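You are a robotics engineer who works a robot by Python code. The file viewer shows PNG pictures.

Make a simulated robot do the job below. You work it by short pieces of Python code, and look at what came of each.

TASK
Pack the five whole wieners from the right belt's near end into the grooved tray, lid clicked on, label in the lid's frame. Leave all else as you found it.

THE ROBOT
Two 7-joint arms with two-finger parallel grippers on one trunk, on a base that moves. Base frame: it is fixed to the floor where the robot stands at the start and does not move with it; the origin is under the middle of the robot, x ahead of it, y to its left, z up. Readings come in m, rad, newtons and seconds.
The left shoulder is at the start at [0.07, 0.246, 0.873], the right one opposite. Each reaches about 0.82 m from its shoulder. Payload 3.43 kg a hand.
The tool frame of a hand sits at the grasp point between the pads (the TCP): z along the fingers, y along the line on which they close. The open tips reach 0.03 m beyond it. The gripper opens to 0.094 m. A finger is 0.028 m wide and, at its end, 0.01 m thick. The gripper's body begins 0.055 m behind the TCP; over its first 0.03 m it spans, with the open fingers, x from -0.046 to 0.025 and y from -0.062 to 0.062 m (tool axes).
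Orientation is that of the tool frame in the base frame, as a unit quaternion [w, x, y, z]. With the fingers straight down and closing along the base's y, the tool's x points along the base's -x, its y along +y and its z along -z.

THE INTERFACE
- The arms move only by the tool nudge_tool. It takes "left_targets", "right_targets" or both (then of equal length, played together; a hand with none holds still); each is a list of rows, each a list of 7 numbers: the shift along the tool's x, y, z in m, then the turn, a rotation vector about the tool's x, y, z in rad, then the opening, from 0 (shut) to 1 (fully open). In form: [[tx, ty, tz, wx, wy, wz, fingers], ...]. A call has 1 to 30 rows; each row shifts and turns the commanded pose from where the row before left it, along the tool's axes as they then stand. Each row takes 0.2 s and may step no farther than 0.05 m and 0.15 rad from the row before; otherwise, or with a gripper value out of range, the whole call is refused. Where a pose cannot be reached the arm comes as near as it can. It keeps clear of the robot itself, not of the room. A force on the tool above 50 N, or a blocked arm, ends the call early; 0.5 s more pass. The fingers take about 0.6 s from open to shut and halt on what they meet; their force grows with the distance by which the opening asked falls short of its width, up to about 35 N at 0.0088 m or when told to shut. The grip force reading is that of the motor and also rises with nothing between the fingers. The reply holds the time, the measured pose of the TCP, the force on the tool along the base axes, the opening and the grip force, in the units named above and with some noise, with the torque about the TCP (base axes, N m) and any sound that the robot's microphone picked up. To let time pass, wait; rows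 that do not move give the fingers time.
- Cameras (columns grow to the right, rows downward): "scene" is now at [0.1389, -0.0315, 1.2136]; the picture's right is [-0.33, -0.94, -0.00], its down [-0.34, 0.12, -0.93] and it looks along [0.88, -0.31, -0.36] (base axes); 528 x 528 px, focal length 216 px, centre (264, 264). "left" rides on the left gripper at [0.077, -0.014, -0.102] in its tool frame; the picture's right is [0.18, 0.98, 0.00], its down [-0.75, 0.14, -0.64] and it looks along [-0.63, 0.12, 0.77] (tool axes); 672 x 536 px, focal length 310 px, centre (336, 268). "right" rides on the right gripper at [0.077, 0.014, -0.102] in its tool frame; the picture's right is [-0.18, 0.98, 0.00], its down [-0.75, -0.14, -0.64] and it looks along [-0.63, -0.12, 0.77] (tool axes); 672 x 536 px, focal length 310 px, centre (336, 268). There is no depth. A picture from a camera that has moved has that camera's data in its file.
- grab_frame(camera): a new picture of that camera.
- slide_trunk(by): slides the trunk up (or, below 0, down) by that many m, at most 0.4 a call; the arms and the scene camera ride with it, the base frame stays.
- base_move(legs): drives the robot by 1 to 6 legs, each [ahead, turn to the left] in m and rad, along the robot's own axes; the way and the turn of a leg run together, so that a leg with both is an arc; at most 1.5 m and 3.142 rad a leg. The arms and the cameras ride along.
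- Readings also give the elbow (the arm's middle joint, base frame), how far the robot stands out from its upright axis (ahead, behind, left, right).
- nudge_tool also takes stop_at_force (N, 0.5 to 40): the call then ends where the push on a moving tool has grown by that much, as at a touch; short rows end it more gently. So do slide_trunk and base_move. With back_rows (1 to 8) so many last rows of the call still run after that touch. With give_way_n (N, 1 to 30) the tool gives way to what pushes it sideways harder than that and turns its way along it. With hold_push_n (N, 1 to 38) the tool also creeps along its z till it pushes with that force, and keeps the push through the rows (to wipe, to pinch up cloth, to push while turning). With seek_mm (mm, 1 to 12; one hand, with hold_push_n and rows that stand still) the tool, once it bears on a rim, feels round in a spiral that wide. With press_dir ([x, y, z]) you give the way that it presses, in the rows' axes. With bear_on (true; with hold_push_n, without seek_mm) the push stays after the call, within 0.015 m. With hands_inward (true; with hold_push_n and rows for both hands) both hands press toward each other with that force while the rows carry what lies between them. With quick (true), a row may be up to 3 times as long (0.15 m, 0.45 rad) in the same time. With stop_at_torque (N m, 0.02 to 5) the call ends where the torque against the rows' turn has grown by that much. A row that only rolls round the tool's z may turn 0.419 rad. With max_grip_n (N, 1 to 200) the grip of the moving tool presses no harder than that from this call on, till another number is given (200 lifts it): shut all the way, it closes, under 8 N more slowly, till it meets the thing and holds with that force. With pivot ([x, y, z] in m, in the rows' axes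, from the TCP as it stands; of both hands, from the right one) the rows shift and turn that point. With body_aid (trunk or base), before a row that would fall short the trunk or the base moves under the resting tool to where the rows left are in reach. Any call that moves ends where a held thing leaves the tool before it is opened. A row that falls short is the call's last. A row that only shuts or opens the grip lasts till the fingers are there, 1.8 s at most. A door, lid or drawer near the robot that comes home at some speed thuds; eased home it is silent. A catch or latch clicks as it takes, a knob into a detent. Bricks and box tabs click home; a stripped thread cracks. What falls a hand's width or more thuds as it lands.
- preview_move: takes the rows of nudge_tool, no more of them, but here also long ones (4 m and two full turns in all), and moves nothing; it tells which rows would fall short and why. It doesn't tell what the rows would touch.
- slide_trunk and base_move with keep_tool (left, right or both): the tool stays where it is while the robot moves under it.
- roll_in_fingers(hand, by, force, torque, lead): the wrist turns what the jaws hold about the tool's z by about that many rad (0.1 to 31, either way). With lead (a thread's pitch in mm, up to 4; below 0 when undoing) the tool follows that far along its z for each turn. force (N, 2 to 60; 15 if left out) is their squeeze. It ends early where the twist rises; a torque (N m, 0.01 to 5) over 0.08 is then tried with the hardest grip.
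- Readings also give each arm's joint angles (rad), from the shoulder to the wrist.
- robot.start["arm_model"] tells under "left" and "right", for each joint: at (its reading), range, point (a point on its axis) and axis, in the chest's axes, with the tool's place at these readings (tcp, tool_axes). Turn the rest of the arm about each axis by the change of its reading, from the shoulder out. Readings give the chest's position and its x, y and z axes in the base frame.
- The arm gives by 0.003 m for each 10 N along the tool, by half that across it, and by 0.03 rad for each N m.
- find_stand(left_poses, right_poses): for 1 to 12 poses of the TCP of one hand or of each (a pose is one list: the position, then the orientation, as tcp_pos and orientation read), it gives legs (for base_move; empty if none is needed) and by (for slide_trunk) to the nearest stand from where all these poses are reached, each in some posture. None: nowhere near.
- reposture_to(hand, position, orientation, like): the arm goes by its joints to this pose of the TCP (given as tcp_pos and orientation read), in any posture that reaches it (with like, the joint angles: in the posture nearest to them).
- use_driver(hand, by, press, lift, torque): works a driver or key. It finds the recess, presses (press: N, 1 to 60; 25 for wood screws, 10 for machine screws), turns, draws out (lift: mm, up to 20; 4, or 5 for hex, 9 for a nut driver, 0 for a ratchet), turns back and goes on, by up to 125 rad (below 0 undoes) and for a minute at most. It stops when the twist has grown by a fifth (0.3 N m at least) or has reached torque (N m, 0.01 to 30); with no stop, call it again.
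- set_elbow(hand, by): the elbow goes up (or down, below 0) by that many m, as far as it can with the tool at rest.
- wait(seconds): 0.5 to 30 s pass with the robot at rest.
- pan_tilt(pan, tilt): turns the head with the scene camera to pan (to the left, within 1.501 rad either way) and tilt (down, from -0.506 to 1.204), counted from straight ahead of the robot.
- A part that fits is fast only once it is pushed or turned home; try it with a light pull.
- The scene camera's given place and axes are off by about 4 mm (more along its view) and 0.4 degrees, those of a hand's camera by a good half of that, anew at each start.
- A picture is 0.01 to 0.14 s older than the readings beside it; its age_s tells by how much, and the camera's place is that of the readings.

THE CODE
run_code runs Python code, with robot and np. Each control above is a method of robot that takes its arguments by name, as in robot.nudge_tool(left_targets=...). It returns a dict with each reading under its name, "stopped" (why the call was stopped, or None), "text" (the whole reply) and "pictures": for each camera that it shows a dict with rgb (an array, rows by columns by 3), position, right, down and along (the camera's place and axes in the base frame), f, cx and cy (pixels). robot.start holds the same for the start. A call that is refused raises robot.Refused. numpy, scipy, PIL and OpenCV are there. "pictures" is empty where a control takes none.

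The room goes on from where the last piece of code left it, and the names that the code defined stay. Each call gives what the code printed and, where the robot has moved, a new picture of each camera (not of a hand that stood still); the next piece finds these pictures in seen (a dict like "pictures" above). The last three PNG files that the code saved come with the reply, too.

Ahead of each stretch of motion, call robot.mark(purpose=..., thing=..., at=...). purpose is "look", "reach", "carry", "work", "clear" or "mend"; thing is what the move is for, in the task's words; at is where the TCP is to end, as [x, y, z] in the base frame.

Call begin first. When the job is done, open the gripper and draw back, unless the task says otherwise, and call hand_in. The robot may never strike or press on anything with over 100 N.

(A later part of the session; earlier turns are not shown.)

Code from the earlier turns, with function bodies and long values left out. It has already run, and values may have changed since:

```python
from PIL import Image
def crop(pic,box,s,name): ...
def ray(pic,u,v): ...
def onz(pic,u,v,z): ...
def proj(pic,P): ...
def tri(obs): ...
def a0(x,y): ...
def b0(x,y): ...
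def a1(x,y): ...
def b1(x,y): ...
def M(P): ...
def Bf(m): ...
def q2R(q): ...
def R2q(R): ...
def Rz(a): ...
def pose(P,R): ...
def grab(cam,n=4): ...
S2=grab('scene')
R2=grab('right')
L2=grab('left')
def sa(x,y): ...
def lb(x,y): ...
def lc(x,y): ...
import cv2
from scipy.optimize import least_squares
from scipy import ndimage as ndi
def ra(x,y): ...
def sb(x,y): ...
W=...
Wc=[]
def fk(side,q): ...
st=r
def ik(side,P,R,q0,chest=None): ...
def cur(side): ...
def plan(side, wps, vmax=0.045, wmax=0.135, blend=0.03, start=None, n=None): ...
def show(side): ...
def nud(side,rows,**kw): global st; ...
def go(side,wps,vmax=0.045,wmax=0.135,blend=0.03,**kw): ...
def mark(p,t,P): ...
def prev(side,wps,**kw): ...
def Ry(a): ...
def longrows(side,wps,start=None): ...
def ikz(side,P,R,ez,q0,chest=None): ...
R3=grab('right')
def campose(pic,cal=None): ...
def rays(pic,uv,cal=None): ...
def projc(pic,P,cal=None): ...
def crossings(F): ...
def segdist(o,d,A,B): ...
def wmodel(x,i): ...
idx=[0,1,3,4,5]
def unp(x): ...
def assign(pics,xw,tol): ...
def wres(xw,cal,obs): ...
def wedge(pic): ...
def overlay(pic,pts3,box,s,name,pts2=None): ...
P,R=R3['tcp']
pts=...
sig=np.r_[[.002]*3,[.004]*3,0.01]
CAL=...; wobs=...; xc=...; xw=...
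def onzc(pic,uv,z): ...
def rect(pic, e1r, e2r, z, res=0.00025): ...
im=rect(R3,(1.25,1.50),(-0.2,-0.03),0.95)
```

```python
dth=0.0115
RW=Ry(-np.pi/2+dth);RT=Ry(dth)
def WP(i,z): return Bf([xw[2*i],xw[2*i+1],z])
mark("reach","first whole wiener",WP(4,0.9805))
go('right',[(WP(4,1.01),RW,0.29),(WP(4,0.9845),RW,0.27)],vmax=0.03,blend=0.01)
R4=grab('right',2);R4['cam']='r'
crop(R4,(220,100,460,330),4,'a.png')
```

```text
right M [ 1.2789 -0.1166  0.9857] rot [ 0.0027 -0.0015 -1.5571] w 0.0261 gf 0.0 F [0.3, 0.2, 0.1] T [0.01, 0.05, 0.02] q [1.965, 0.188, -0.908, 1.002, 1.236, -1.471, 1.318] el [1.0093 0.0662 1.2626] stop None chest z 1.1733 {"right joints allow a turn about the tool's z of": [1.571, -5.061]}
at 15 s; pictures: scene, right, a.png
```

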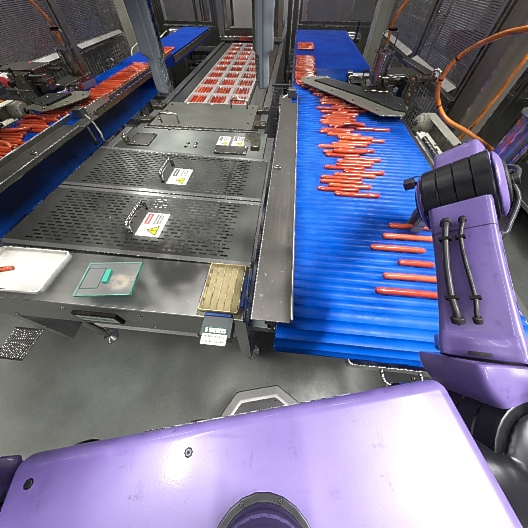

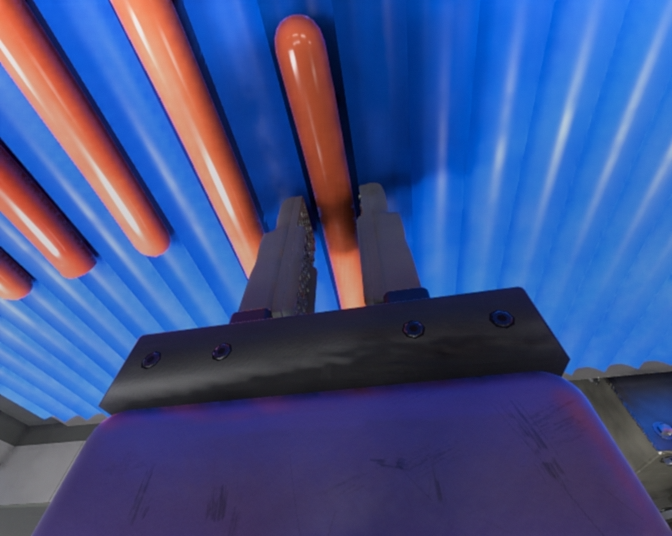

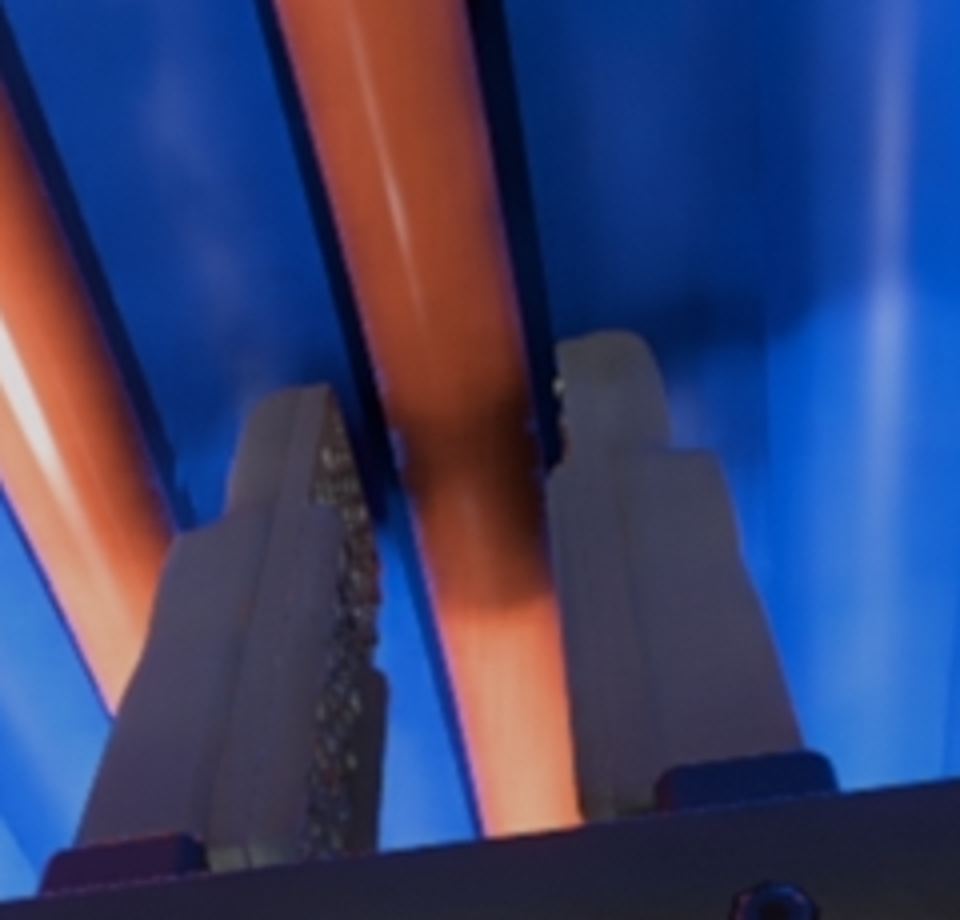

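```python
nud('right',[[0,0,0.001,0,0,0,0.27]]*10,stop_at_force=2.5)
print(st['text'])
```

```text
right M [ 1.2787 -0.1156  0.9811] rot [ 0.0027 -0.0015 -1.5571] w 0.0261 gf 0.3 F [-0.7, -1.1, 0.8] T [-0.02, 0.02, 0.01] q [1.96, 0.188, -0.904, 1.005, 1.234, -1.461, 1.314] el [1.0076 0.0647 1.2635] stop stopped in row 7 (right hand): the force on the tool changed by as much as was asked; the commanded pose now lies on the row's line, as far along as the tool got chest z 1.1732 {"right joints allow a turn about the tool's z of": [1.571, -5.061], 'stopped in row 7 (right hand)': "the force on the tool changed by as much as was asked; the commanded pose now lies on the row's line, as far along as the tool got"}
t: 17.1
left_tcp_pos: [1.0737, -0.1784, 1.4042]
left_orientation: [0.001, 0.14, 0.99, 0.0]
left_wrist_force: [-0.4, -0.2, -0.1]
left_torque: [-0.01, -0.01, -0.02]
left_gripper_width: 0.0941
left_grip_force: 0.1
left_joint angles: [2.784, -0.199, 0.654, 0.735, 1.054, -2.676, 1.773]
left_elbow: [0.8987, 0.0513, 1.4271]
right_tcp_pos: [1.0373, -0.7566, 0.9811]
right_orientation: [0.001, 0.867, 0.499, 0.001]
right_wrist_force: [-0.7, -1.1, 0.8]
right_torque: [-0.02, 0.02, 0.01]
right_gripper_width: 0.0261
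right_grip_force: 0.3
right_joint angles: [1.96, 0.188, -0.904, 1.005, 1.234, -1.461, 1.314]
right_elbow: [0.8975, -0.4625, 1.2635]
right joints allow a turn about the tool's z of: [1.571, -5.061]
trunk travel left (down, up): [-0.754, 0.086]
robot x, y, heading: [0.6682, -0.0576, -0.281]
stands out: [0.605, 0.272, 0.31, 0.627]
chest position: [0.6676, -0.0595, 1.1732]
chest axes: [[0.9609, -0.2768, 0.0], [0.2768, 0.9609, 0.0001], [0.0, -0.0001, 1.0]]
head pan, tilt: [-0.15, 0.951]
stopped in row 7 (right hand): the force on the tool changed by as much as was asked; the commanded pose now lies on the row's line, as far along as the tool got
at 17 s; pictures: scene, right
```

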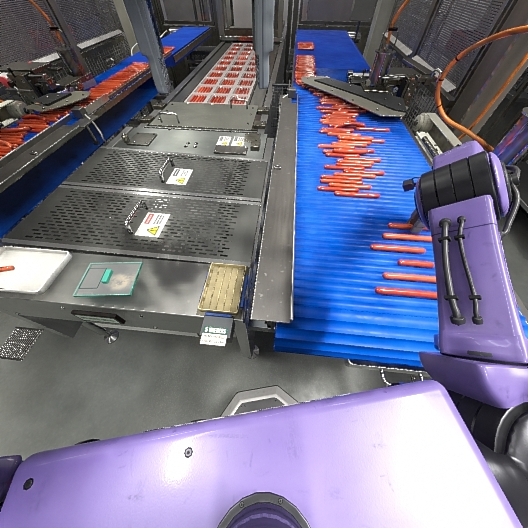

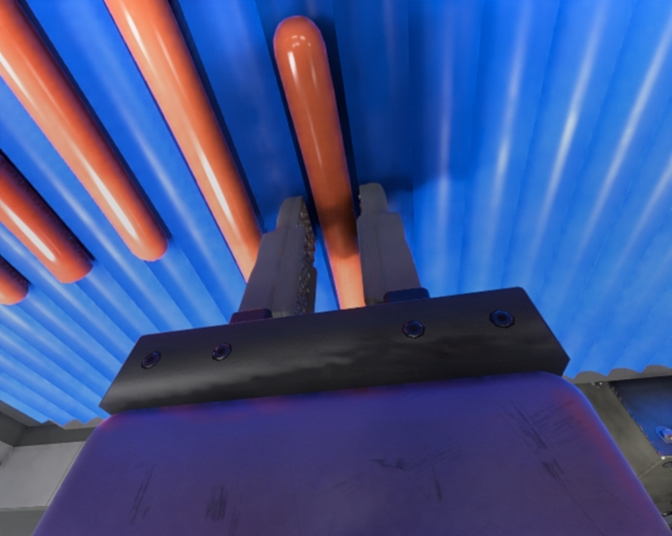

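```python
nud('right',[[0,0,0,0,0,0,0.0]],max_grip_n=8)
def tric(obs):
    A=np.zeros((3,3));b=np.zeros(3)
    for pic,u,v in obs:
        o,d=rays(pic,[u,v]);d=d[0];Mx=np.eye(3)-np.outer(d,d);A+=Mx;b+=Mx@o
    P=np.linalg.solve(A,b)
    return P,[np.round(projc(pic,P)[0]-[u,v],1) for pic,u,v in obs]
def rc(x,y):return (R2,520+x/7,y/7)
T={}
T['trayNR']=tric([sa(1068,409),lb(317,285)])
T['trayNL']=tric([sa(830,387),lb(662,480),rc(918,33)])
T['trayFR']=tric([sa(1118,122),lb(96,843)])
T['trayFL']=tric([sa(910,109),lb(405,990),rc(503,832)])
T['lidNR']=tric([sa(422,296),lc(428,152)])
T['lidNL']=tric([sa(77,303),lc(966,352)])
T['labNL']=tric([sa(839,594),lb(775,50)])
T['labFL']=tric([sa(864,488),lb(670,252)])
for k,(P,e) in T.items(): print(k,M(P),e)
ims=[rect(p,(0.85,1.18),(0.38,0.58),0.84,0.0004) for p in (S2,L2,R2)]
Image.fromarray(np.hstack(ims)).save('a.png')
print('rail',[M(onzc(S2,uv,0.96)[0]) for uv in [(250.5,319),(262,245),(293,319)]],[M(onzc(L2,uv,0.96)[0]) for uv in [(335.5,0),(300,100),(255,0)]],[M(onzc(R2,uv,0.96)[0]) for uv in [(593,0),(529,140)]])
```

```text
right M [ 1.2786 -0.1158  0.9811] rot [ 0.0037  0.0033 -1.5571] w 0.0169 gf 6.8 F [-0.3, 0.1, 0.7] T [0.0, 0.03, 0.01] q [1.958, 0.19, -0.904, 1.0, 1.232, -1.466, 1.319] el [1.0078 0.0632 1.2621] stop None chest z 1.1732 {'left_mean force': [0.0, -0.14, -0.09], 'right_mean force': [-0.01, 0.45, 0.45], "right joints allow a turn about the tool's z of": [1.571, -5.061]}
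trayNR [0.9748 0.4192 0.8317] [array([ 0.8, -0.1]), array([1.3, 0.2])]
trayNL [0.9703 0.5393 0.8373] [array([1.5, 0.3]), array([ 2.2, -0.9]), array([0.1, 2.3])]
trayFR [1.1478 0.4208 0.8416] [array([ 0.3, -0. ]), array([0.6, 0.1])]
trayFL [1.1463 0.544  0.8383] [array([0.6, 0. ]), array([ 1.1, -0.9]), array([-0.1,  1.2])]
lidNR [1.0039 0.7805 0.8256] [array([1.4, 0. ]), array([1.8, 0.3])]
lidNL [0.9808 0.9647 0.8237] [array([2.1, 0.1]), array([2.5, 0.5])]
labNL [0.8725 0.51   0.8319] [array([ 0.9, -0.1]), array([1.5, 0.2])]
labFL [0.9229 0.51   0.8342] [array([ 1.2, -0.1]), array([2. , 0.3])]
rail [array([0.9117, 0.3668, 0.96  ]), array([1.1459, 0.3655, 0.96  ]), array([0.9226, 0.2651, 0.96  ])] [array([0.9331, 0.3622, 0.96  ]), array([1.0652, 0.3627, 0.96  ]), array([0.9791, 0.2653, 0.96  ])] [array([0.9778, 0.3611, 0.96  ]), array([1.1613, 0.3604, 0.96  ])]
at 18 s; pictures: scene, right, a.png
```

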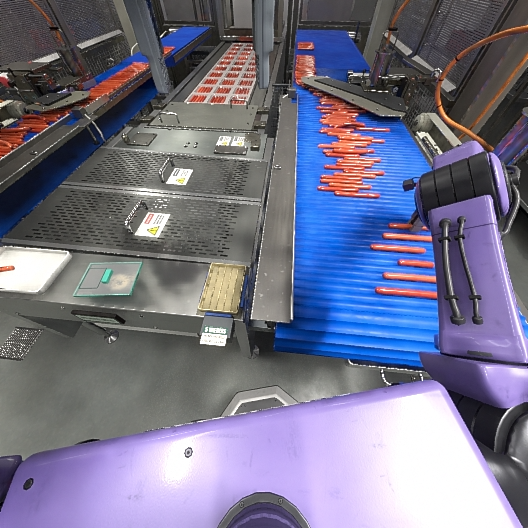

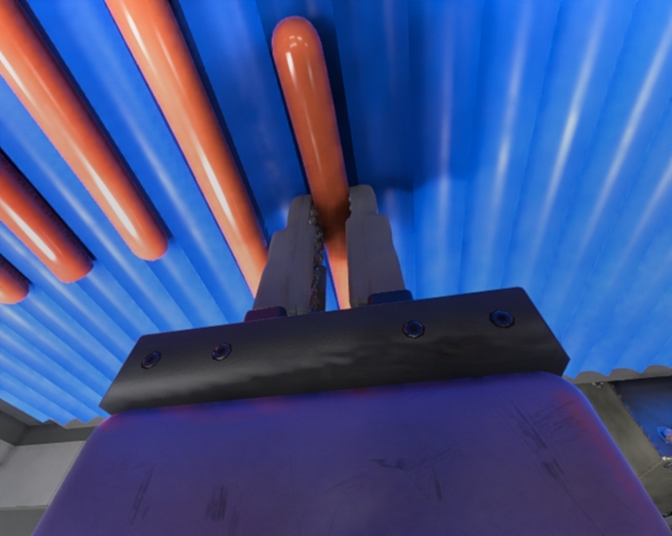

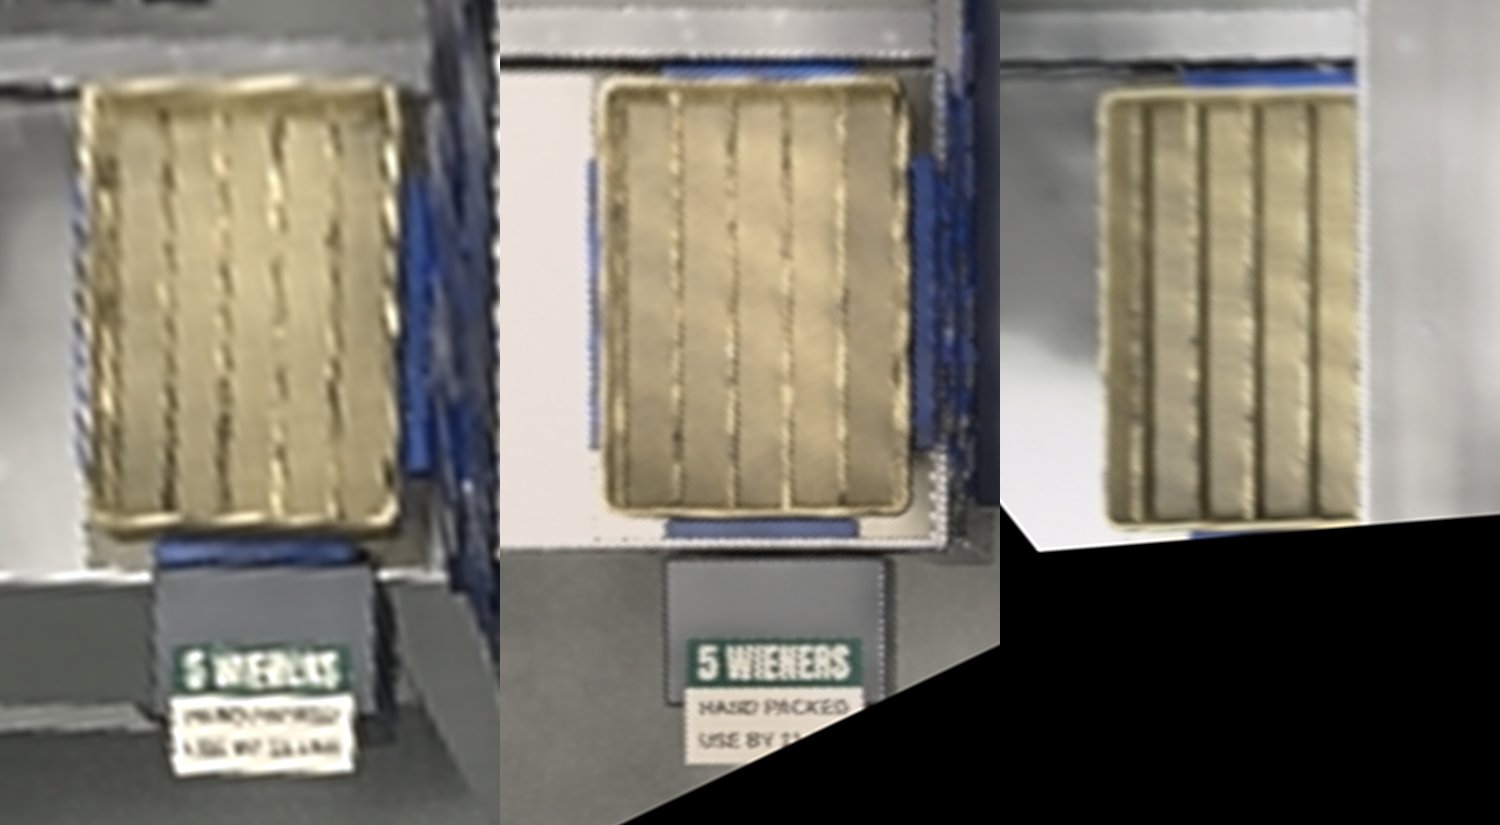

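```python
wp=[(WP(4,1.045),RW,0),(Bf([1.10,0.36,1.05]),Ry(-0.3),0),(Bf([1.06,0.502,1.03]),RT,0),(Bf([1.06,0.502,0.95]),RT,0)]
rows,out=plan('right',wp)
print(np.array([M(o[0]) for o in out]))
pv=robot.preview_move(right_targets=rows);print(pv['text'])
if 'every row' in pv['text']:
    mark("carry","first wiener into the grooved tray",Bf([1.06,0.502,0.85]))
    nud('right',rows)
    def grabc(cam,n=4):
        p=grab(cam,n);p['cam']=cam[0]
        if cam!='scene': p['tcp']=cur(cam)
        return p
    R5=grabc('right');S5=grabc('scene')
    crop(R5,(100,0,500,330),3,'a.png')
```

```text
[[ 1.2786 -0.1161  1.0078]
 [ 1.2742 -0.1048  1.0401]
 [ 1.2603 -0.0679  1.0455]
 [ 1.2447 -0.0262  1.0459]
 [ 1.2291  0.0155  1.0464]
 [ 1.2135  0.0572  1.0468]
 [ 1.1978  0.0989  1.0473]
 [ 1.1822  0.1406  1.0477]
 [ 1.1666  0.1823  1.0481]
 [ 1.151   0.224   1.0486]
 [ 1.1353  0.2657  1.049 ]
 [ 1.1197  0.3074  1.0494]
 [ 1.1044  0.3492  1.0494]
 [ 1.0912  0.3914  1.0456]
 [ 1.0792  0.4339  1.0396]
 [ 1.0673  0.476   1.0333]
 [ 1.0605  0.5002  1.0107]
 [ 1.06    0.502   0.9678]
 [ 1.06    0.502   0.95  ]]
every row is in reach
right M [1.0596 0.5025 0.9451] rot [-0.0058 -0.0016  0.0098] w 0.0167 gf 7.7 F [0.2, 0.5, 0.3] T [0.02, 0.03, -0.04] q [2.093, -0.265, 0.754, 1.246, -0.305, -1.196, 1.574] el [0.948  0.2291 1.2913] stop None chest z 1.1734 {"right joints allow a turn about the tool's z of": [0.524, -5.236]}
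at 22 s; pictures: scene, right, a.png
```

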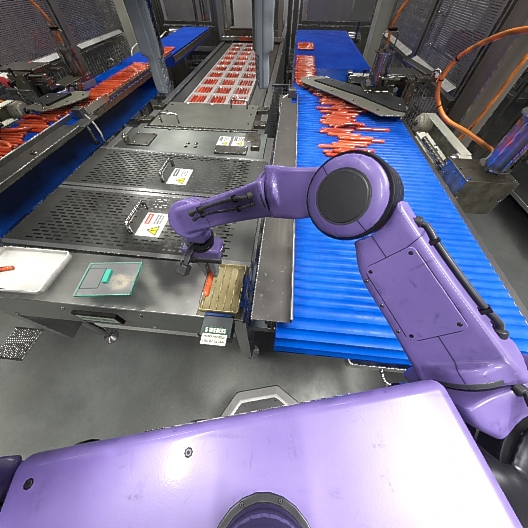

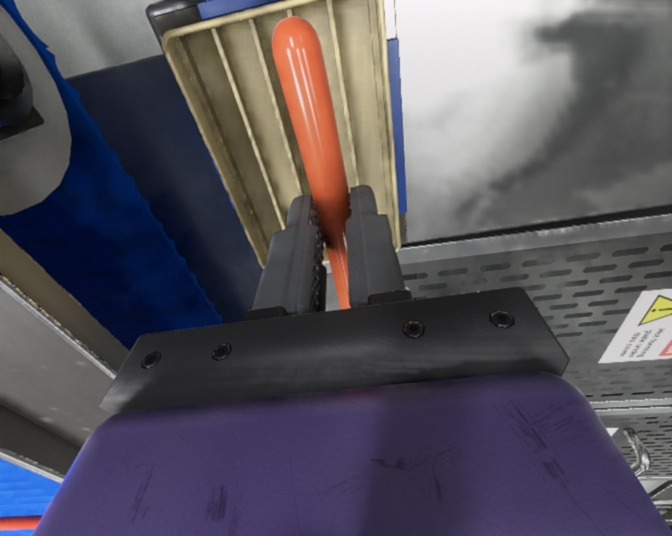

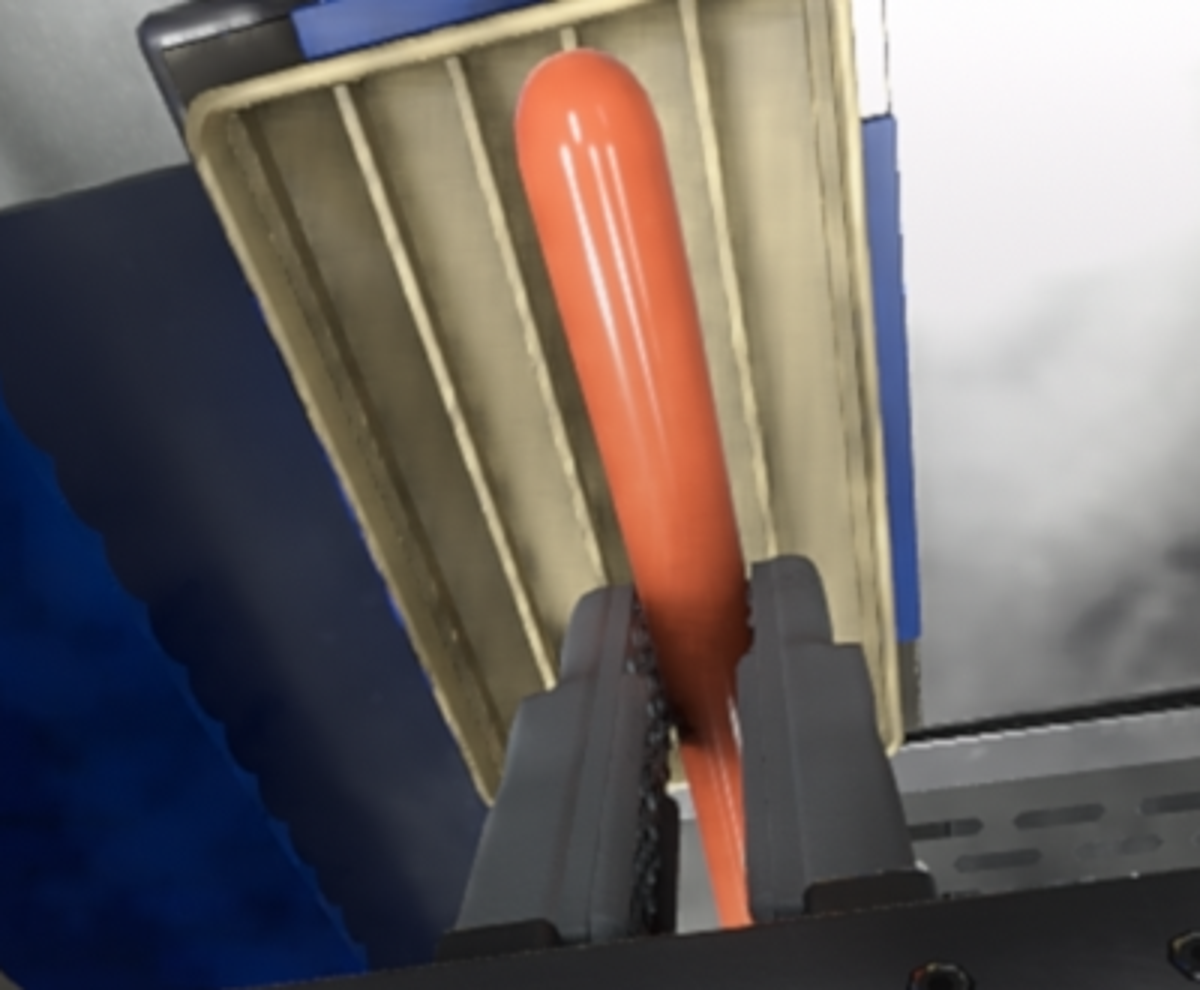

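```python
def grid(im,e1r,e2r,res,step=0.01):
    im=im.copy()
    for a in np.arange(np.ceil(e1r[0]/step)*step,e1r[1],step):
        y=int(round((e1r[1]-a)/res));cv2.putText(im,'%.2f'%a,(0,y+4),0,0.35,(255,0,255),1)
        for b in np.arange(np.ceil(e2r[0]/step)*step,e2r[1],step):
            x=int(round((e2r[1]-b)/res));cv2.circle(im,(x,y),1,(255,0,255),-1)
    for b in np.arange(np.ceil(e2r[0]/step)*step,e2r[1],step):
        x=int(round((e2r[1]-b)/res));cv2.putText(im,'%d'%round(b*100),(x-7,10),0,0.35,(255,0,255),1)
    return im
def gr(pic,e1r,e2r,z,res=0.00025): return grid(rect(pic,e1r,e2r,z,res),e1r,e2r,res)
e1r,e2r=(0.95,1.17),(0.405,0.555)
Image.fromarray(np.hstack([gr(p,e1r,e2r,0.837) for p in (R5,R2,L2)])).save('a.png')
Image.fromarray(np.hstack([gr(p,e1r,e2r,0.822) for p in (R5,R2,L2)])).save('b.png')
def inhand(pic):
    P,R=pic['tcp'];im=pic['rgb'].astype(float);F=im[...,0]-im[...,1]-55.01
    e=crossings(F);o,d=rays(pic,e)
    def mod(x):
        c=P+R@x[:3];u=R@np.array([1,x[3],x[4]]);u=u/np.linalg.norm(u)*(0.1584/2-0.009);return c-u,c+u
    x=np.array([0,0,0.027,0,0.])
    for tol in (0.003,0.001):
        ds,_=segdist(o,d,*mod(x));m=(np.abs(ds-0.009)<tol)&(e[:,1]<170)
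        x=least_squares(lambda x:np.r_[(segdist(o,d[m],*mod(x))[0]-0.009)*1000,(x[2]-0.0272)*3000,x[4]*100],x,x_scale=0.001).x
    return x,m.sum()
print(inhand(R5))
```

```text
(array([-0.0012,  0.0018,  0.0281, -0.0196,  0.0406]), np.int64(415))
at 22 s; pictures: a.png, b.png
```

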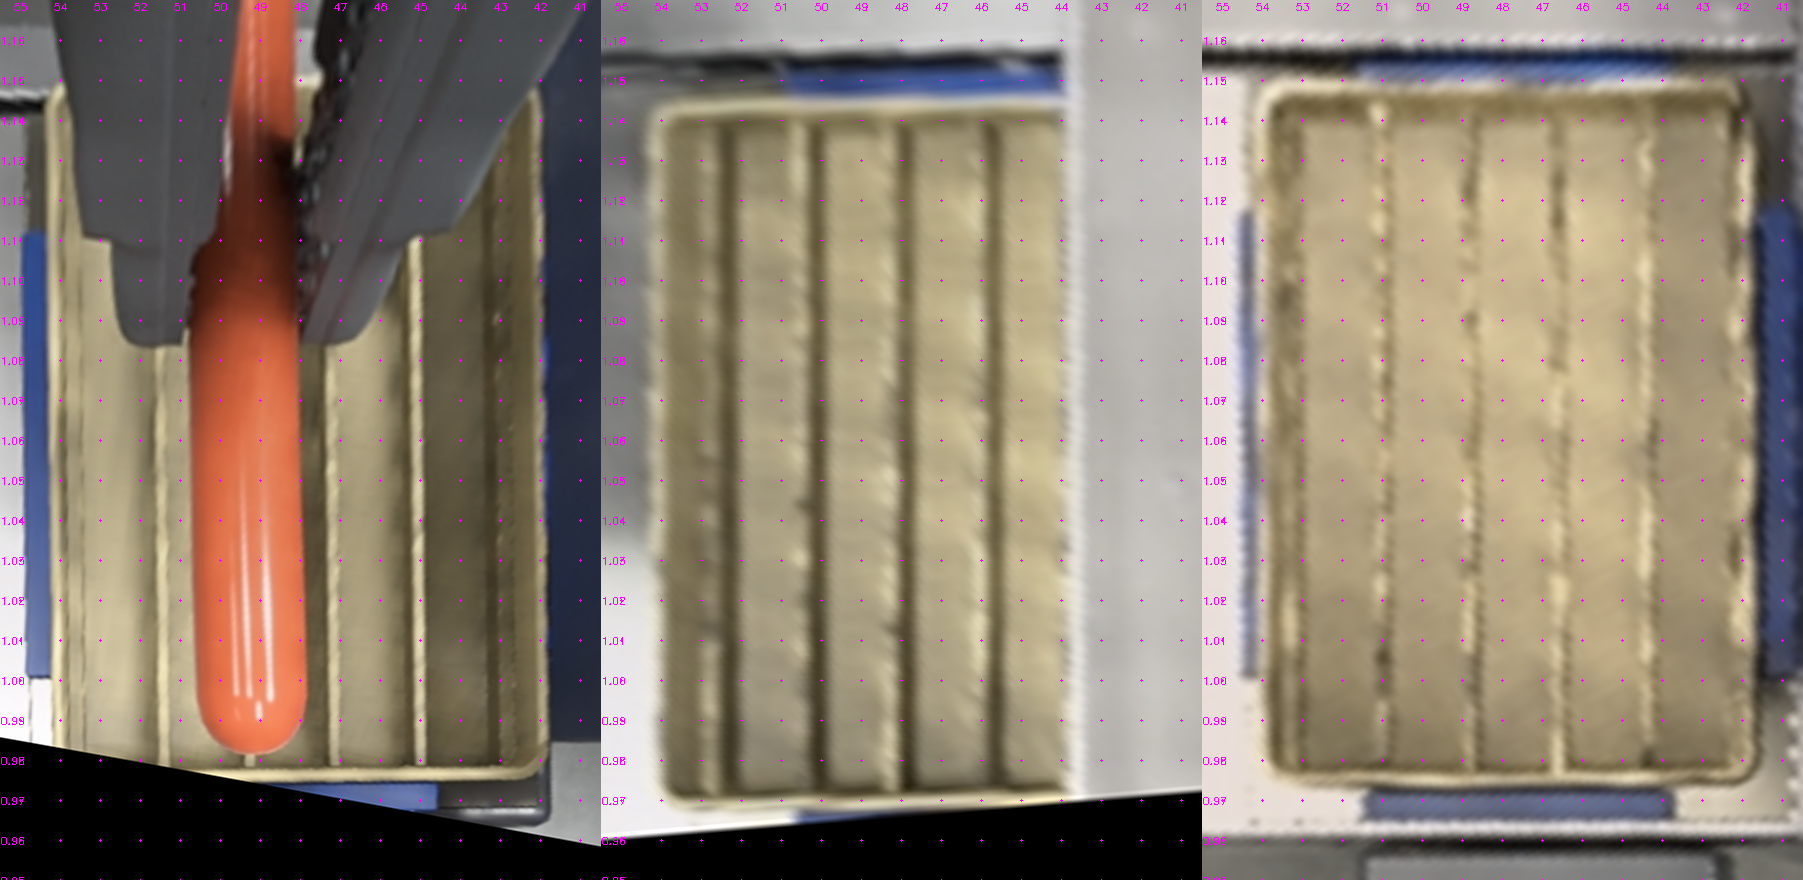

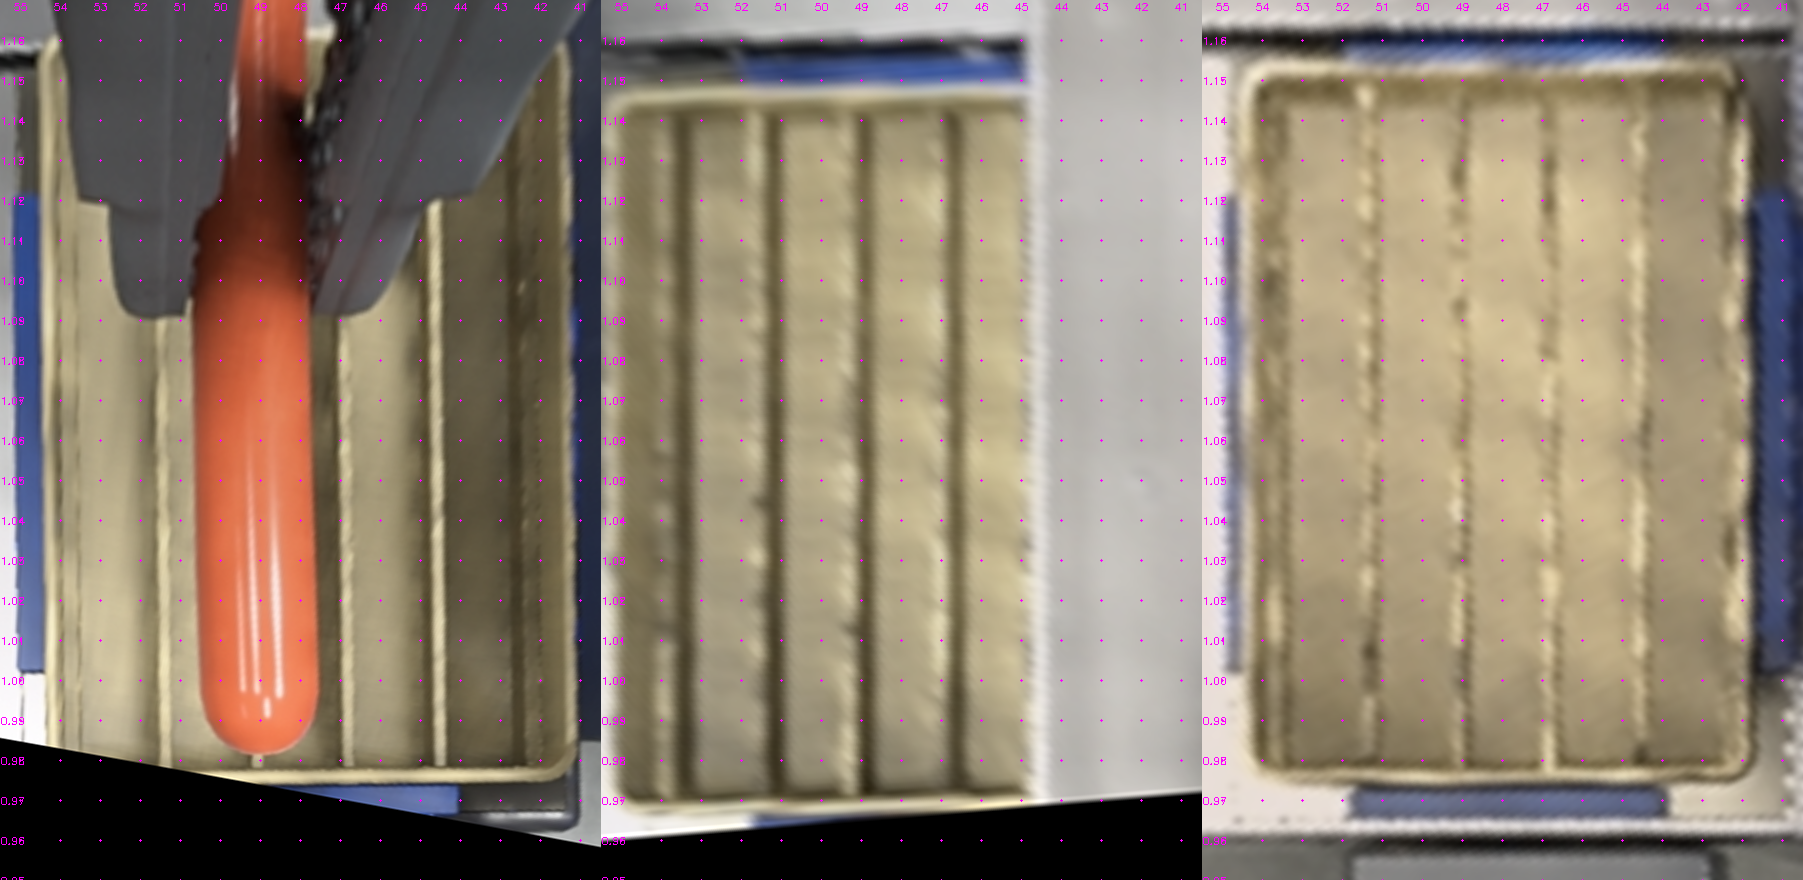

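```python
def GP(k,z): return Bf([1.062-dth*0.0226*(k-3),0.4804+0.0226*(k-3),z])
go('right',[(GP(4,0.90),RT,0),(GP(4,0.859),RT,0)],vmax=0.03,blend=0.01)
R6=grabc('right',2)
nud('right',[[0,0,0.001,0,0,0,0]]*9,stop_at_force=2.5)
R7=grabc('right',2)
crop(R7,(100,0,500,330),3,'a.png')
```

```text
right M [1.0613 0.5027 0.8588] rot [-0.0052 -0.0035  0.0161] w 0.0167 gf 7.8 F [0.8, -0.2, 0.1] T [-0.02, 0.01, -0.01] q [1.848, -0.276, 0.744, 1.15, -0.529, -1.115, 1.604] el [0.9661 0.2354 1.2291] stop None chest z 1.1734 {"right joints allow a turn about the tool's z of": [0.873, -4.887]}
right M [1.0614 0.5025 0.8587] rot [-0.0052 -0.0035  0.0161] w 0.0167 gf 7.0 F [-1.0, 0.3, 0.0] T [0.03, -0.01, -0.02] q [1.848, -0.278, 0.742, 1.15, -0.527, -1.114, 1.602] el [0.9661 0.2354 1.2291] stop stopped in row 4 (right hand): the force on the tool changed by as much as was asked; the commanded pose now lies on the row's line, as far along as the tool got chest z 1.1734 {"right joints allow a turn about the tool's z of": [0.873, -4.887], 'stopped in row 4 (right hand)': "the force on the tool changed by as much as was asked; the commanded pose now lies on the row's line, as far along as the tool got"}
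at 25 s; pictures: scene, right, a.png
```

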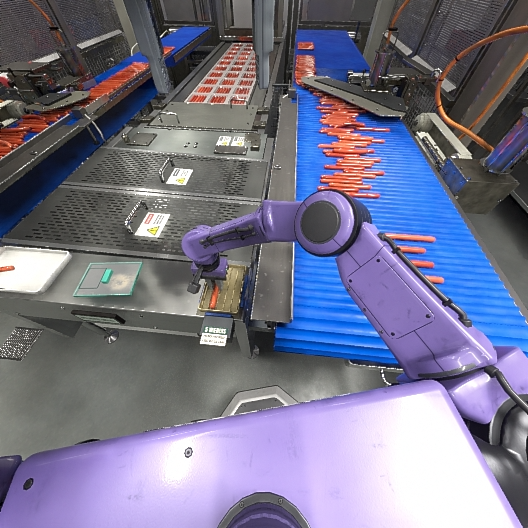

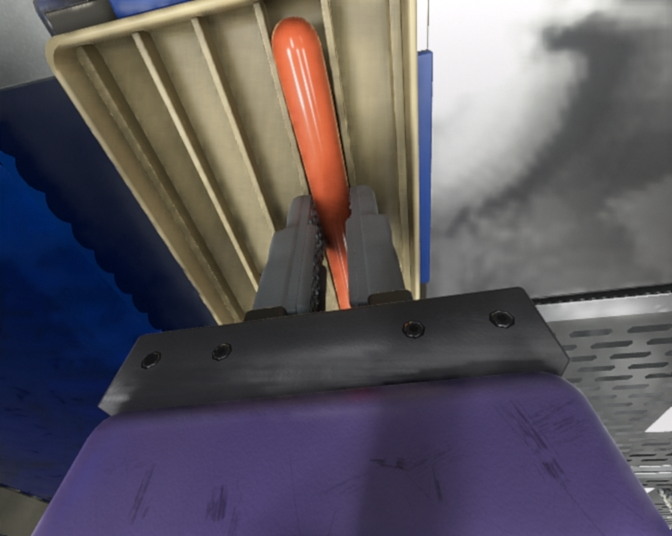

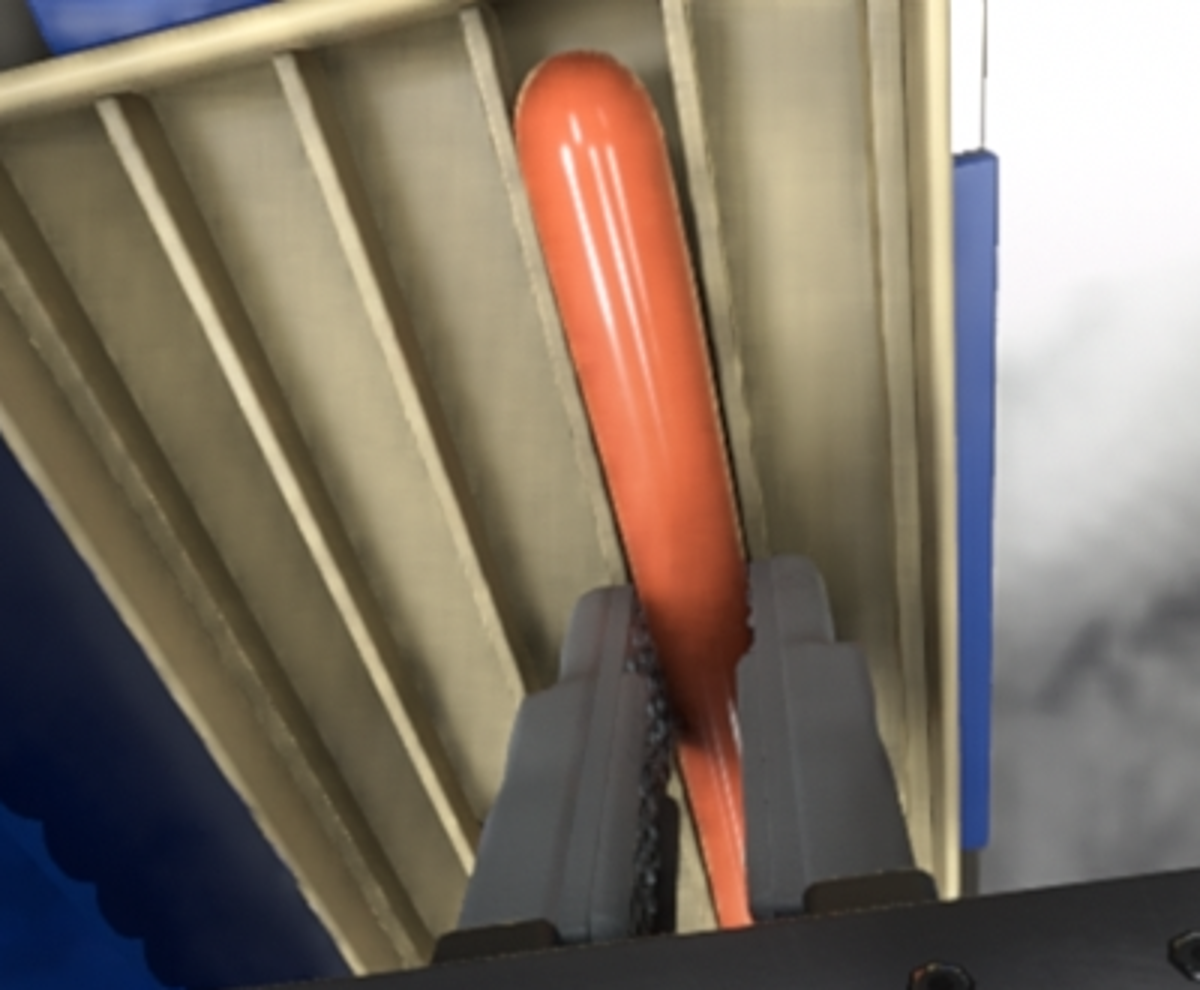

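```python
mark("clear","first wiener in the grooved tray",cur('right')[0])
nud('right',[[0,0,0,0,0,0,0.27]])
R8=grabc('right',2)
def c3(p,x,y): return (p,100+x/3,y/3)
for n,o in dict(ridge1=[c3(R5,340,86),c3(R7,105,99)],ridge2=[c3(R5,452,58),c3(R7,284,55)],corner=[c3(R5,193,100),(R7,49,40)],blue=[c3(R5,894,116),c3(R7,996,151)],blue2=[c3(R5,920,638),c3(R7,989,845)]).items():
    P,e=tric(o);print(n,M(P),e)
Image.fromarray(np.hstack([gr(p,e1r,e2r,0.838) for p in (R5,R7,R8)])).save('a.png')
Image.fromarray(np.hstack([gr(p,e1r,e2r,0.827) for p in (R5,R7,R8)])).save('b.png')
```

```text
right M [1.0608 0.5017 0.858 ] rot [-0.0033 -0.003   0.018 ] w 0.0248 gf 0.0 F [0.3, 0.0, 0.8] T [0.01, -0.01, 0.0] q [1.85, -0.274, 0.742, 1.155, -0.529, -1.11, 1.6] el [0.9672 0.2343 1.2297] stop None chest z 1.1734 {'left_mean force': [-0.13, 0.11, -0.24], 'right_mean force': [0.06, -0.13, 0.48], "right joints allow a turn about the tool's z of": [0.873, -4.887]}
ridge1 [0.9789 0.4501 0.8369] [array([-0. , -0.1]), array([0. , 0.1])]
ridge2 [0.9789 0.4726 0.8417] [array([0. , 0.1]), array([-0. , -0.1])]
corner [0.976  0.425  0.8421] [array([-0.1, -0.2]), array([0.1, 0.3])]
blue [1.0051 0.5544 0.793 ] [array([0. , 0.1]), array([ 0.1, -0.2])]
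blue2 [1.1252 0.5518 0.8157] [array([-0.8,  0.3]), array([ 1.1, -0.4])]
at 25 s; pictures: scene, right, a.png, b.png
```

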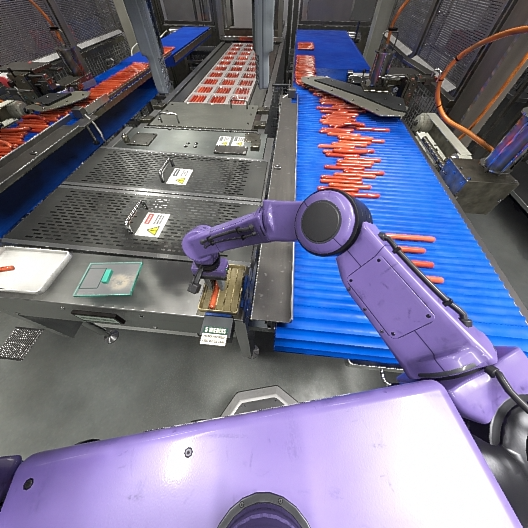

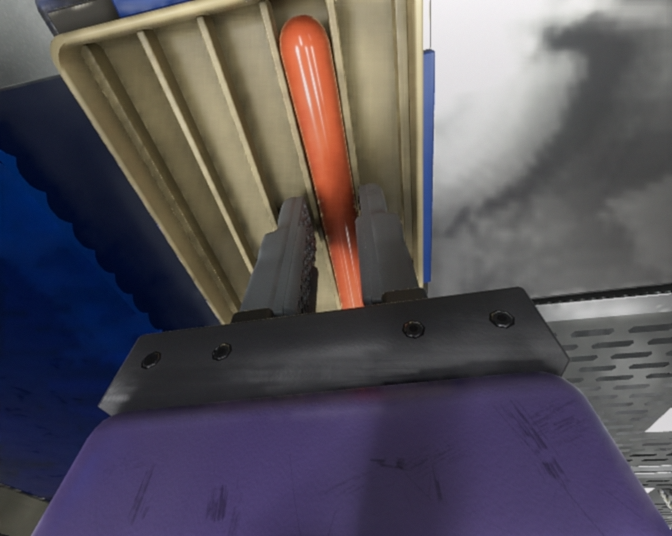

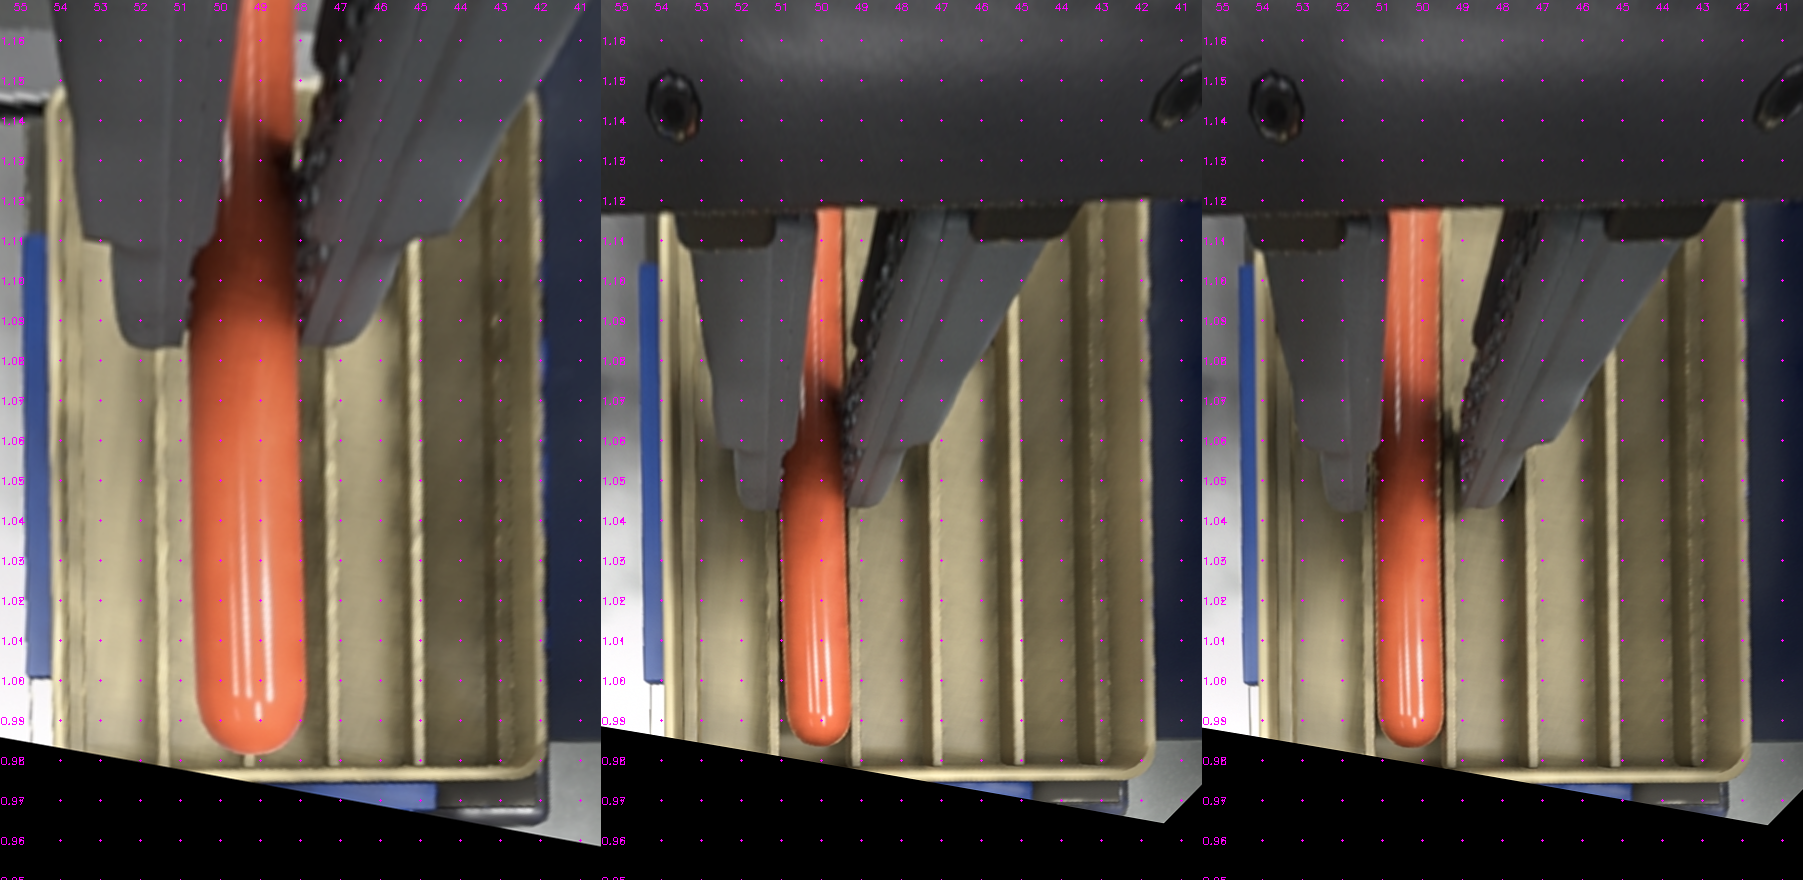

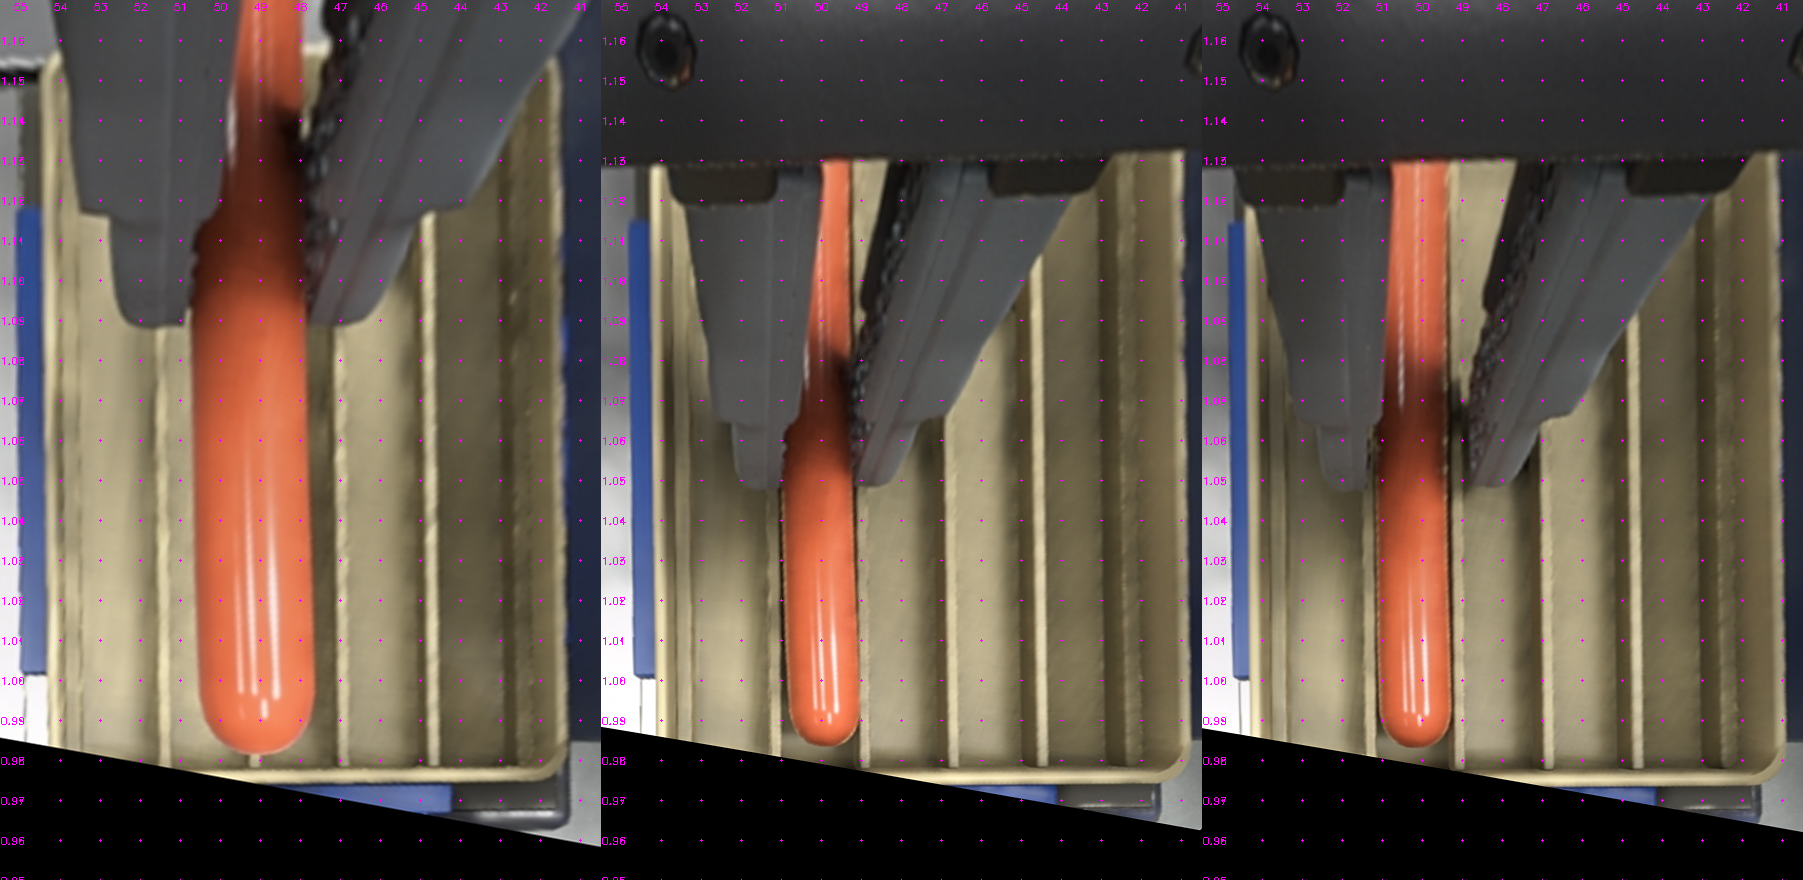

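```python
def GP(k,z): return Bf([1.0615-dth*0.0221*(k-3),0.4803+0.0221*(k-3),z])
def chk(side,wp,**kw):
    rows,out=plan(side,wp,**kw);pv=robot.preview_move(**{side+'_targets':rows})
    assert 'every row' in pv['text'],pv['text']
    return rows
def fetch(i,name,via=None):
    m=M(cur('right')[0])
    wp=[(Bf([m[0],max(m[1],0.44),0.93]),RT,0.27),(Bf([m[0],max(m[1],0.445),1.035]),RT,0.29),(Bf([1.09,0.35,1.05]),Ry(-0.3),0.29)]+(via or [])+[(WP(i,1.045),RW,0.29),(WP(i,1.008),RW,0.29)]
    rows=chk('right',wp)
    mark("reach",name,WP(i,0.981))
    nud('right',rows);assert st['stopped'] is None
    go('right',[(WP(i,0.9808),RW,0.29)],vmax=0.02,blend=0.0);assert st['stopped'] is None
fetch(3,"second whole wiener")
```

```text
right M [ 1.2269 -0.0882  1.0072] rot [ 0.0015  0.0027 -1.5616] w 0.0282 gf 0.0 F [0.8, 0.6, 0.2] T [0.0, 0.0, -0.01] q [2.566, 0.815, -0.017, 1.382, -0.36, -1.318, 2.025] el [ 0.9163 -0.0962  1.3237] stop None chest z 1.1733 {"right joints allow a turn about the tool's z of": [1.745, -5.411]}
right M [ 1.2303 -0.086   0.982 ] rot [ 0.0021  0.0006 -1.5616] w 0.0282 gf 0.1 F [-0.6, -0.5, 3.5] T [-0.08, 0.05, -0.01] q [2.492, 0.829, 0.012, 1.372, -0.394, -1.26, 2.014] el [ 0.9247 -0.0986  1.3144] stop None chest z 1.1738 {"right joints allow a turn about the tool's z of": [1.745, -5.411]}
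at 31 s; pictures: scene, right
```

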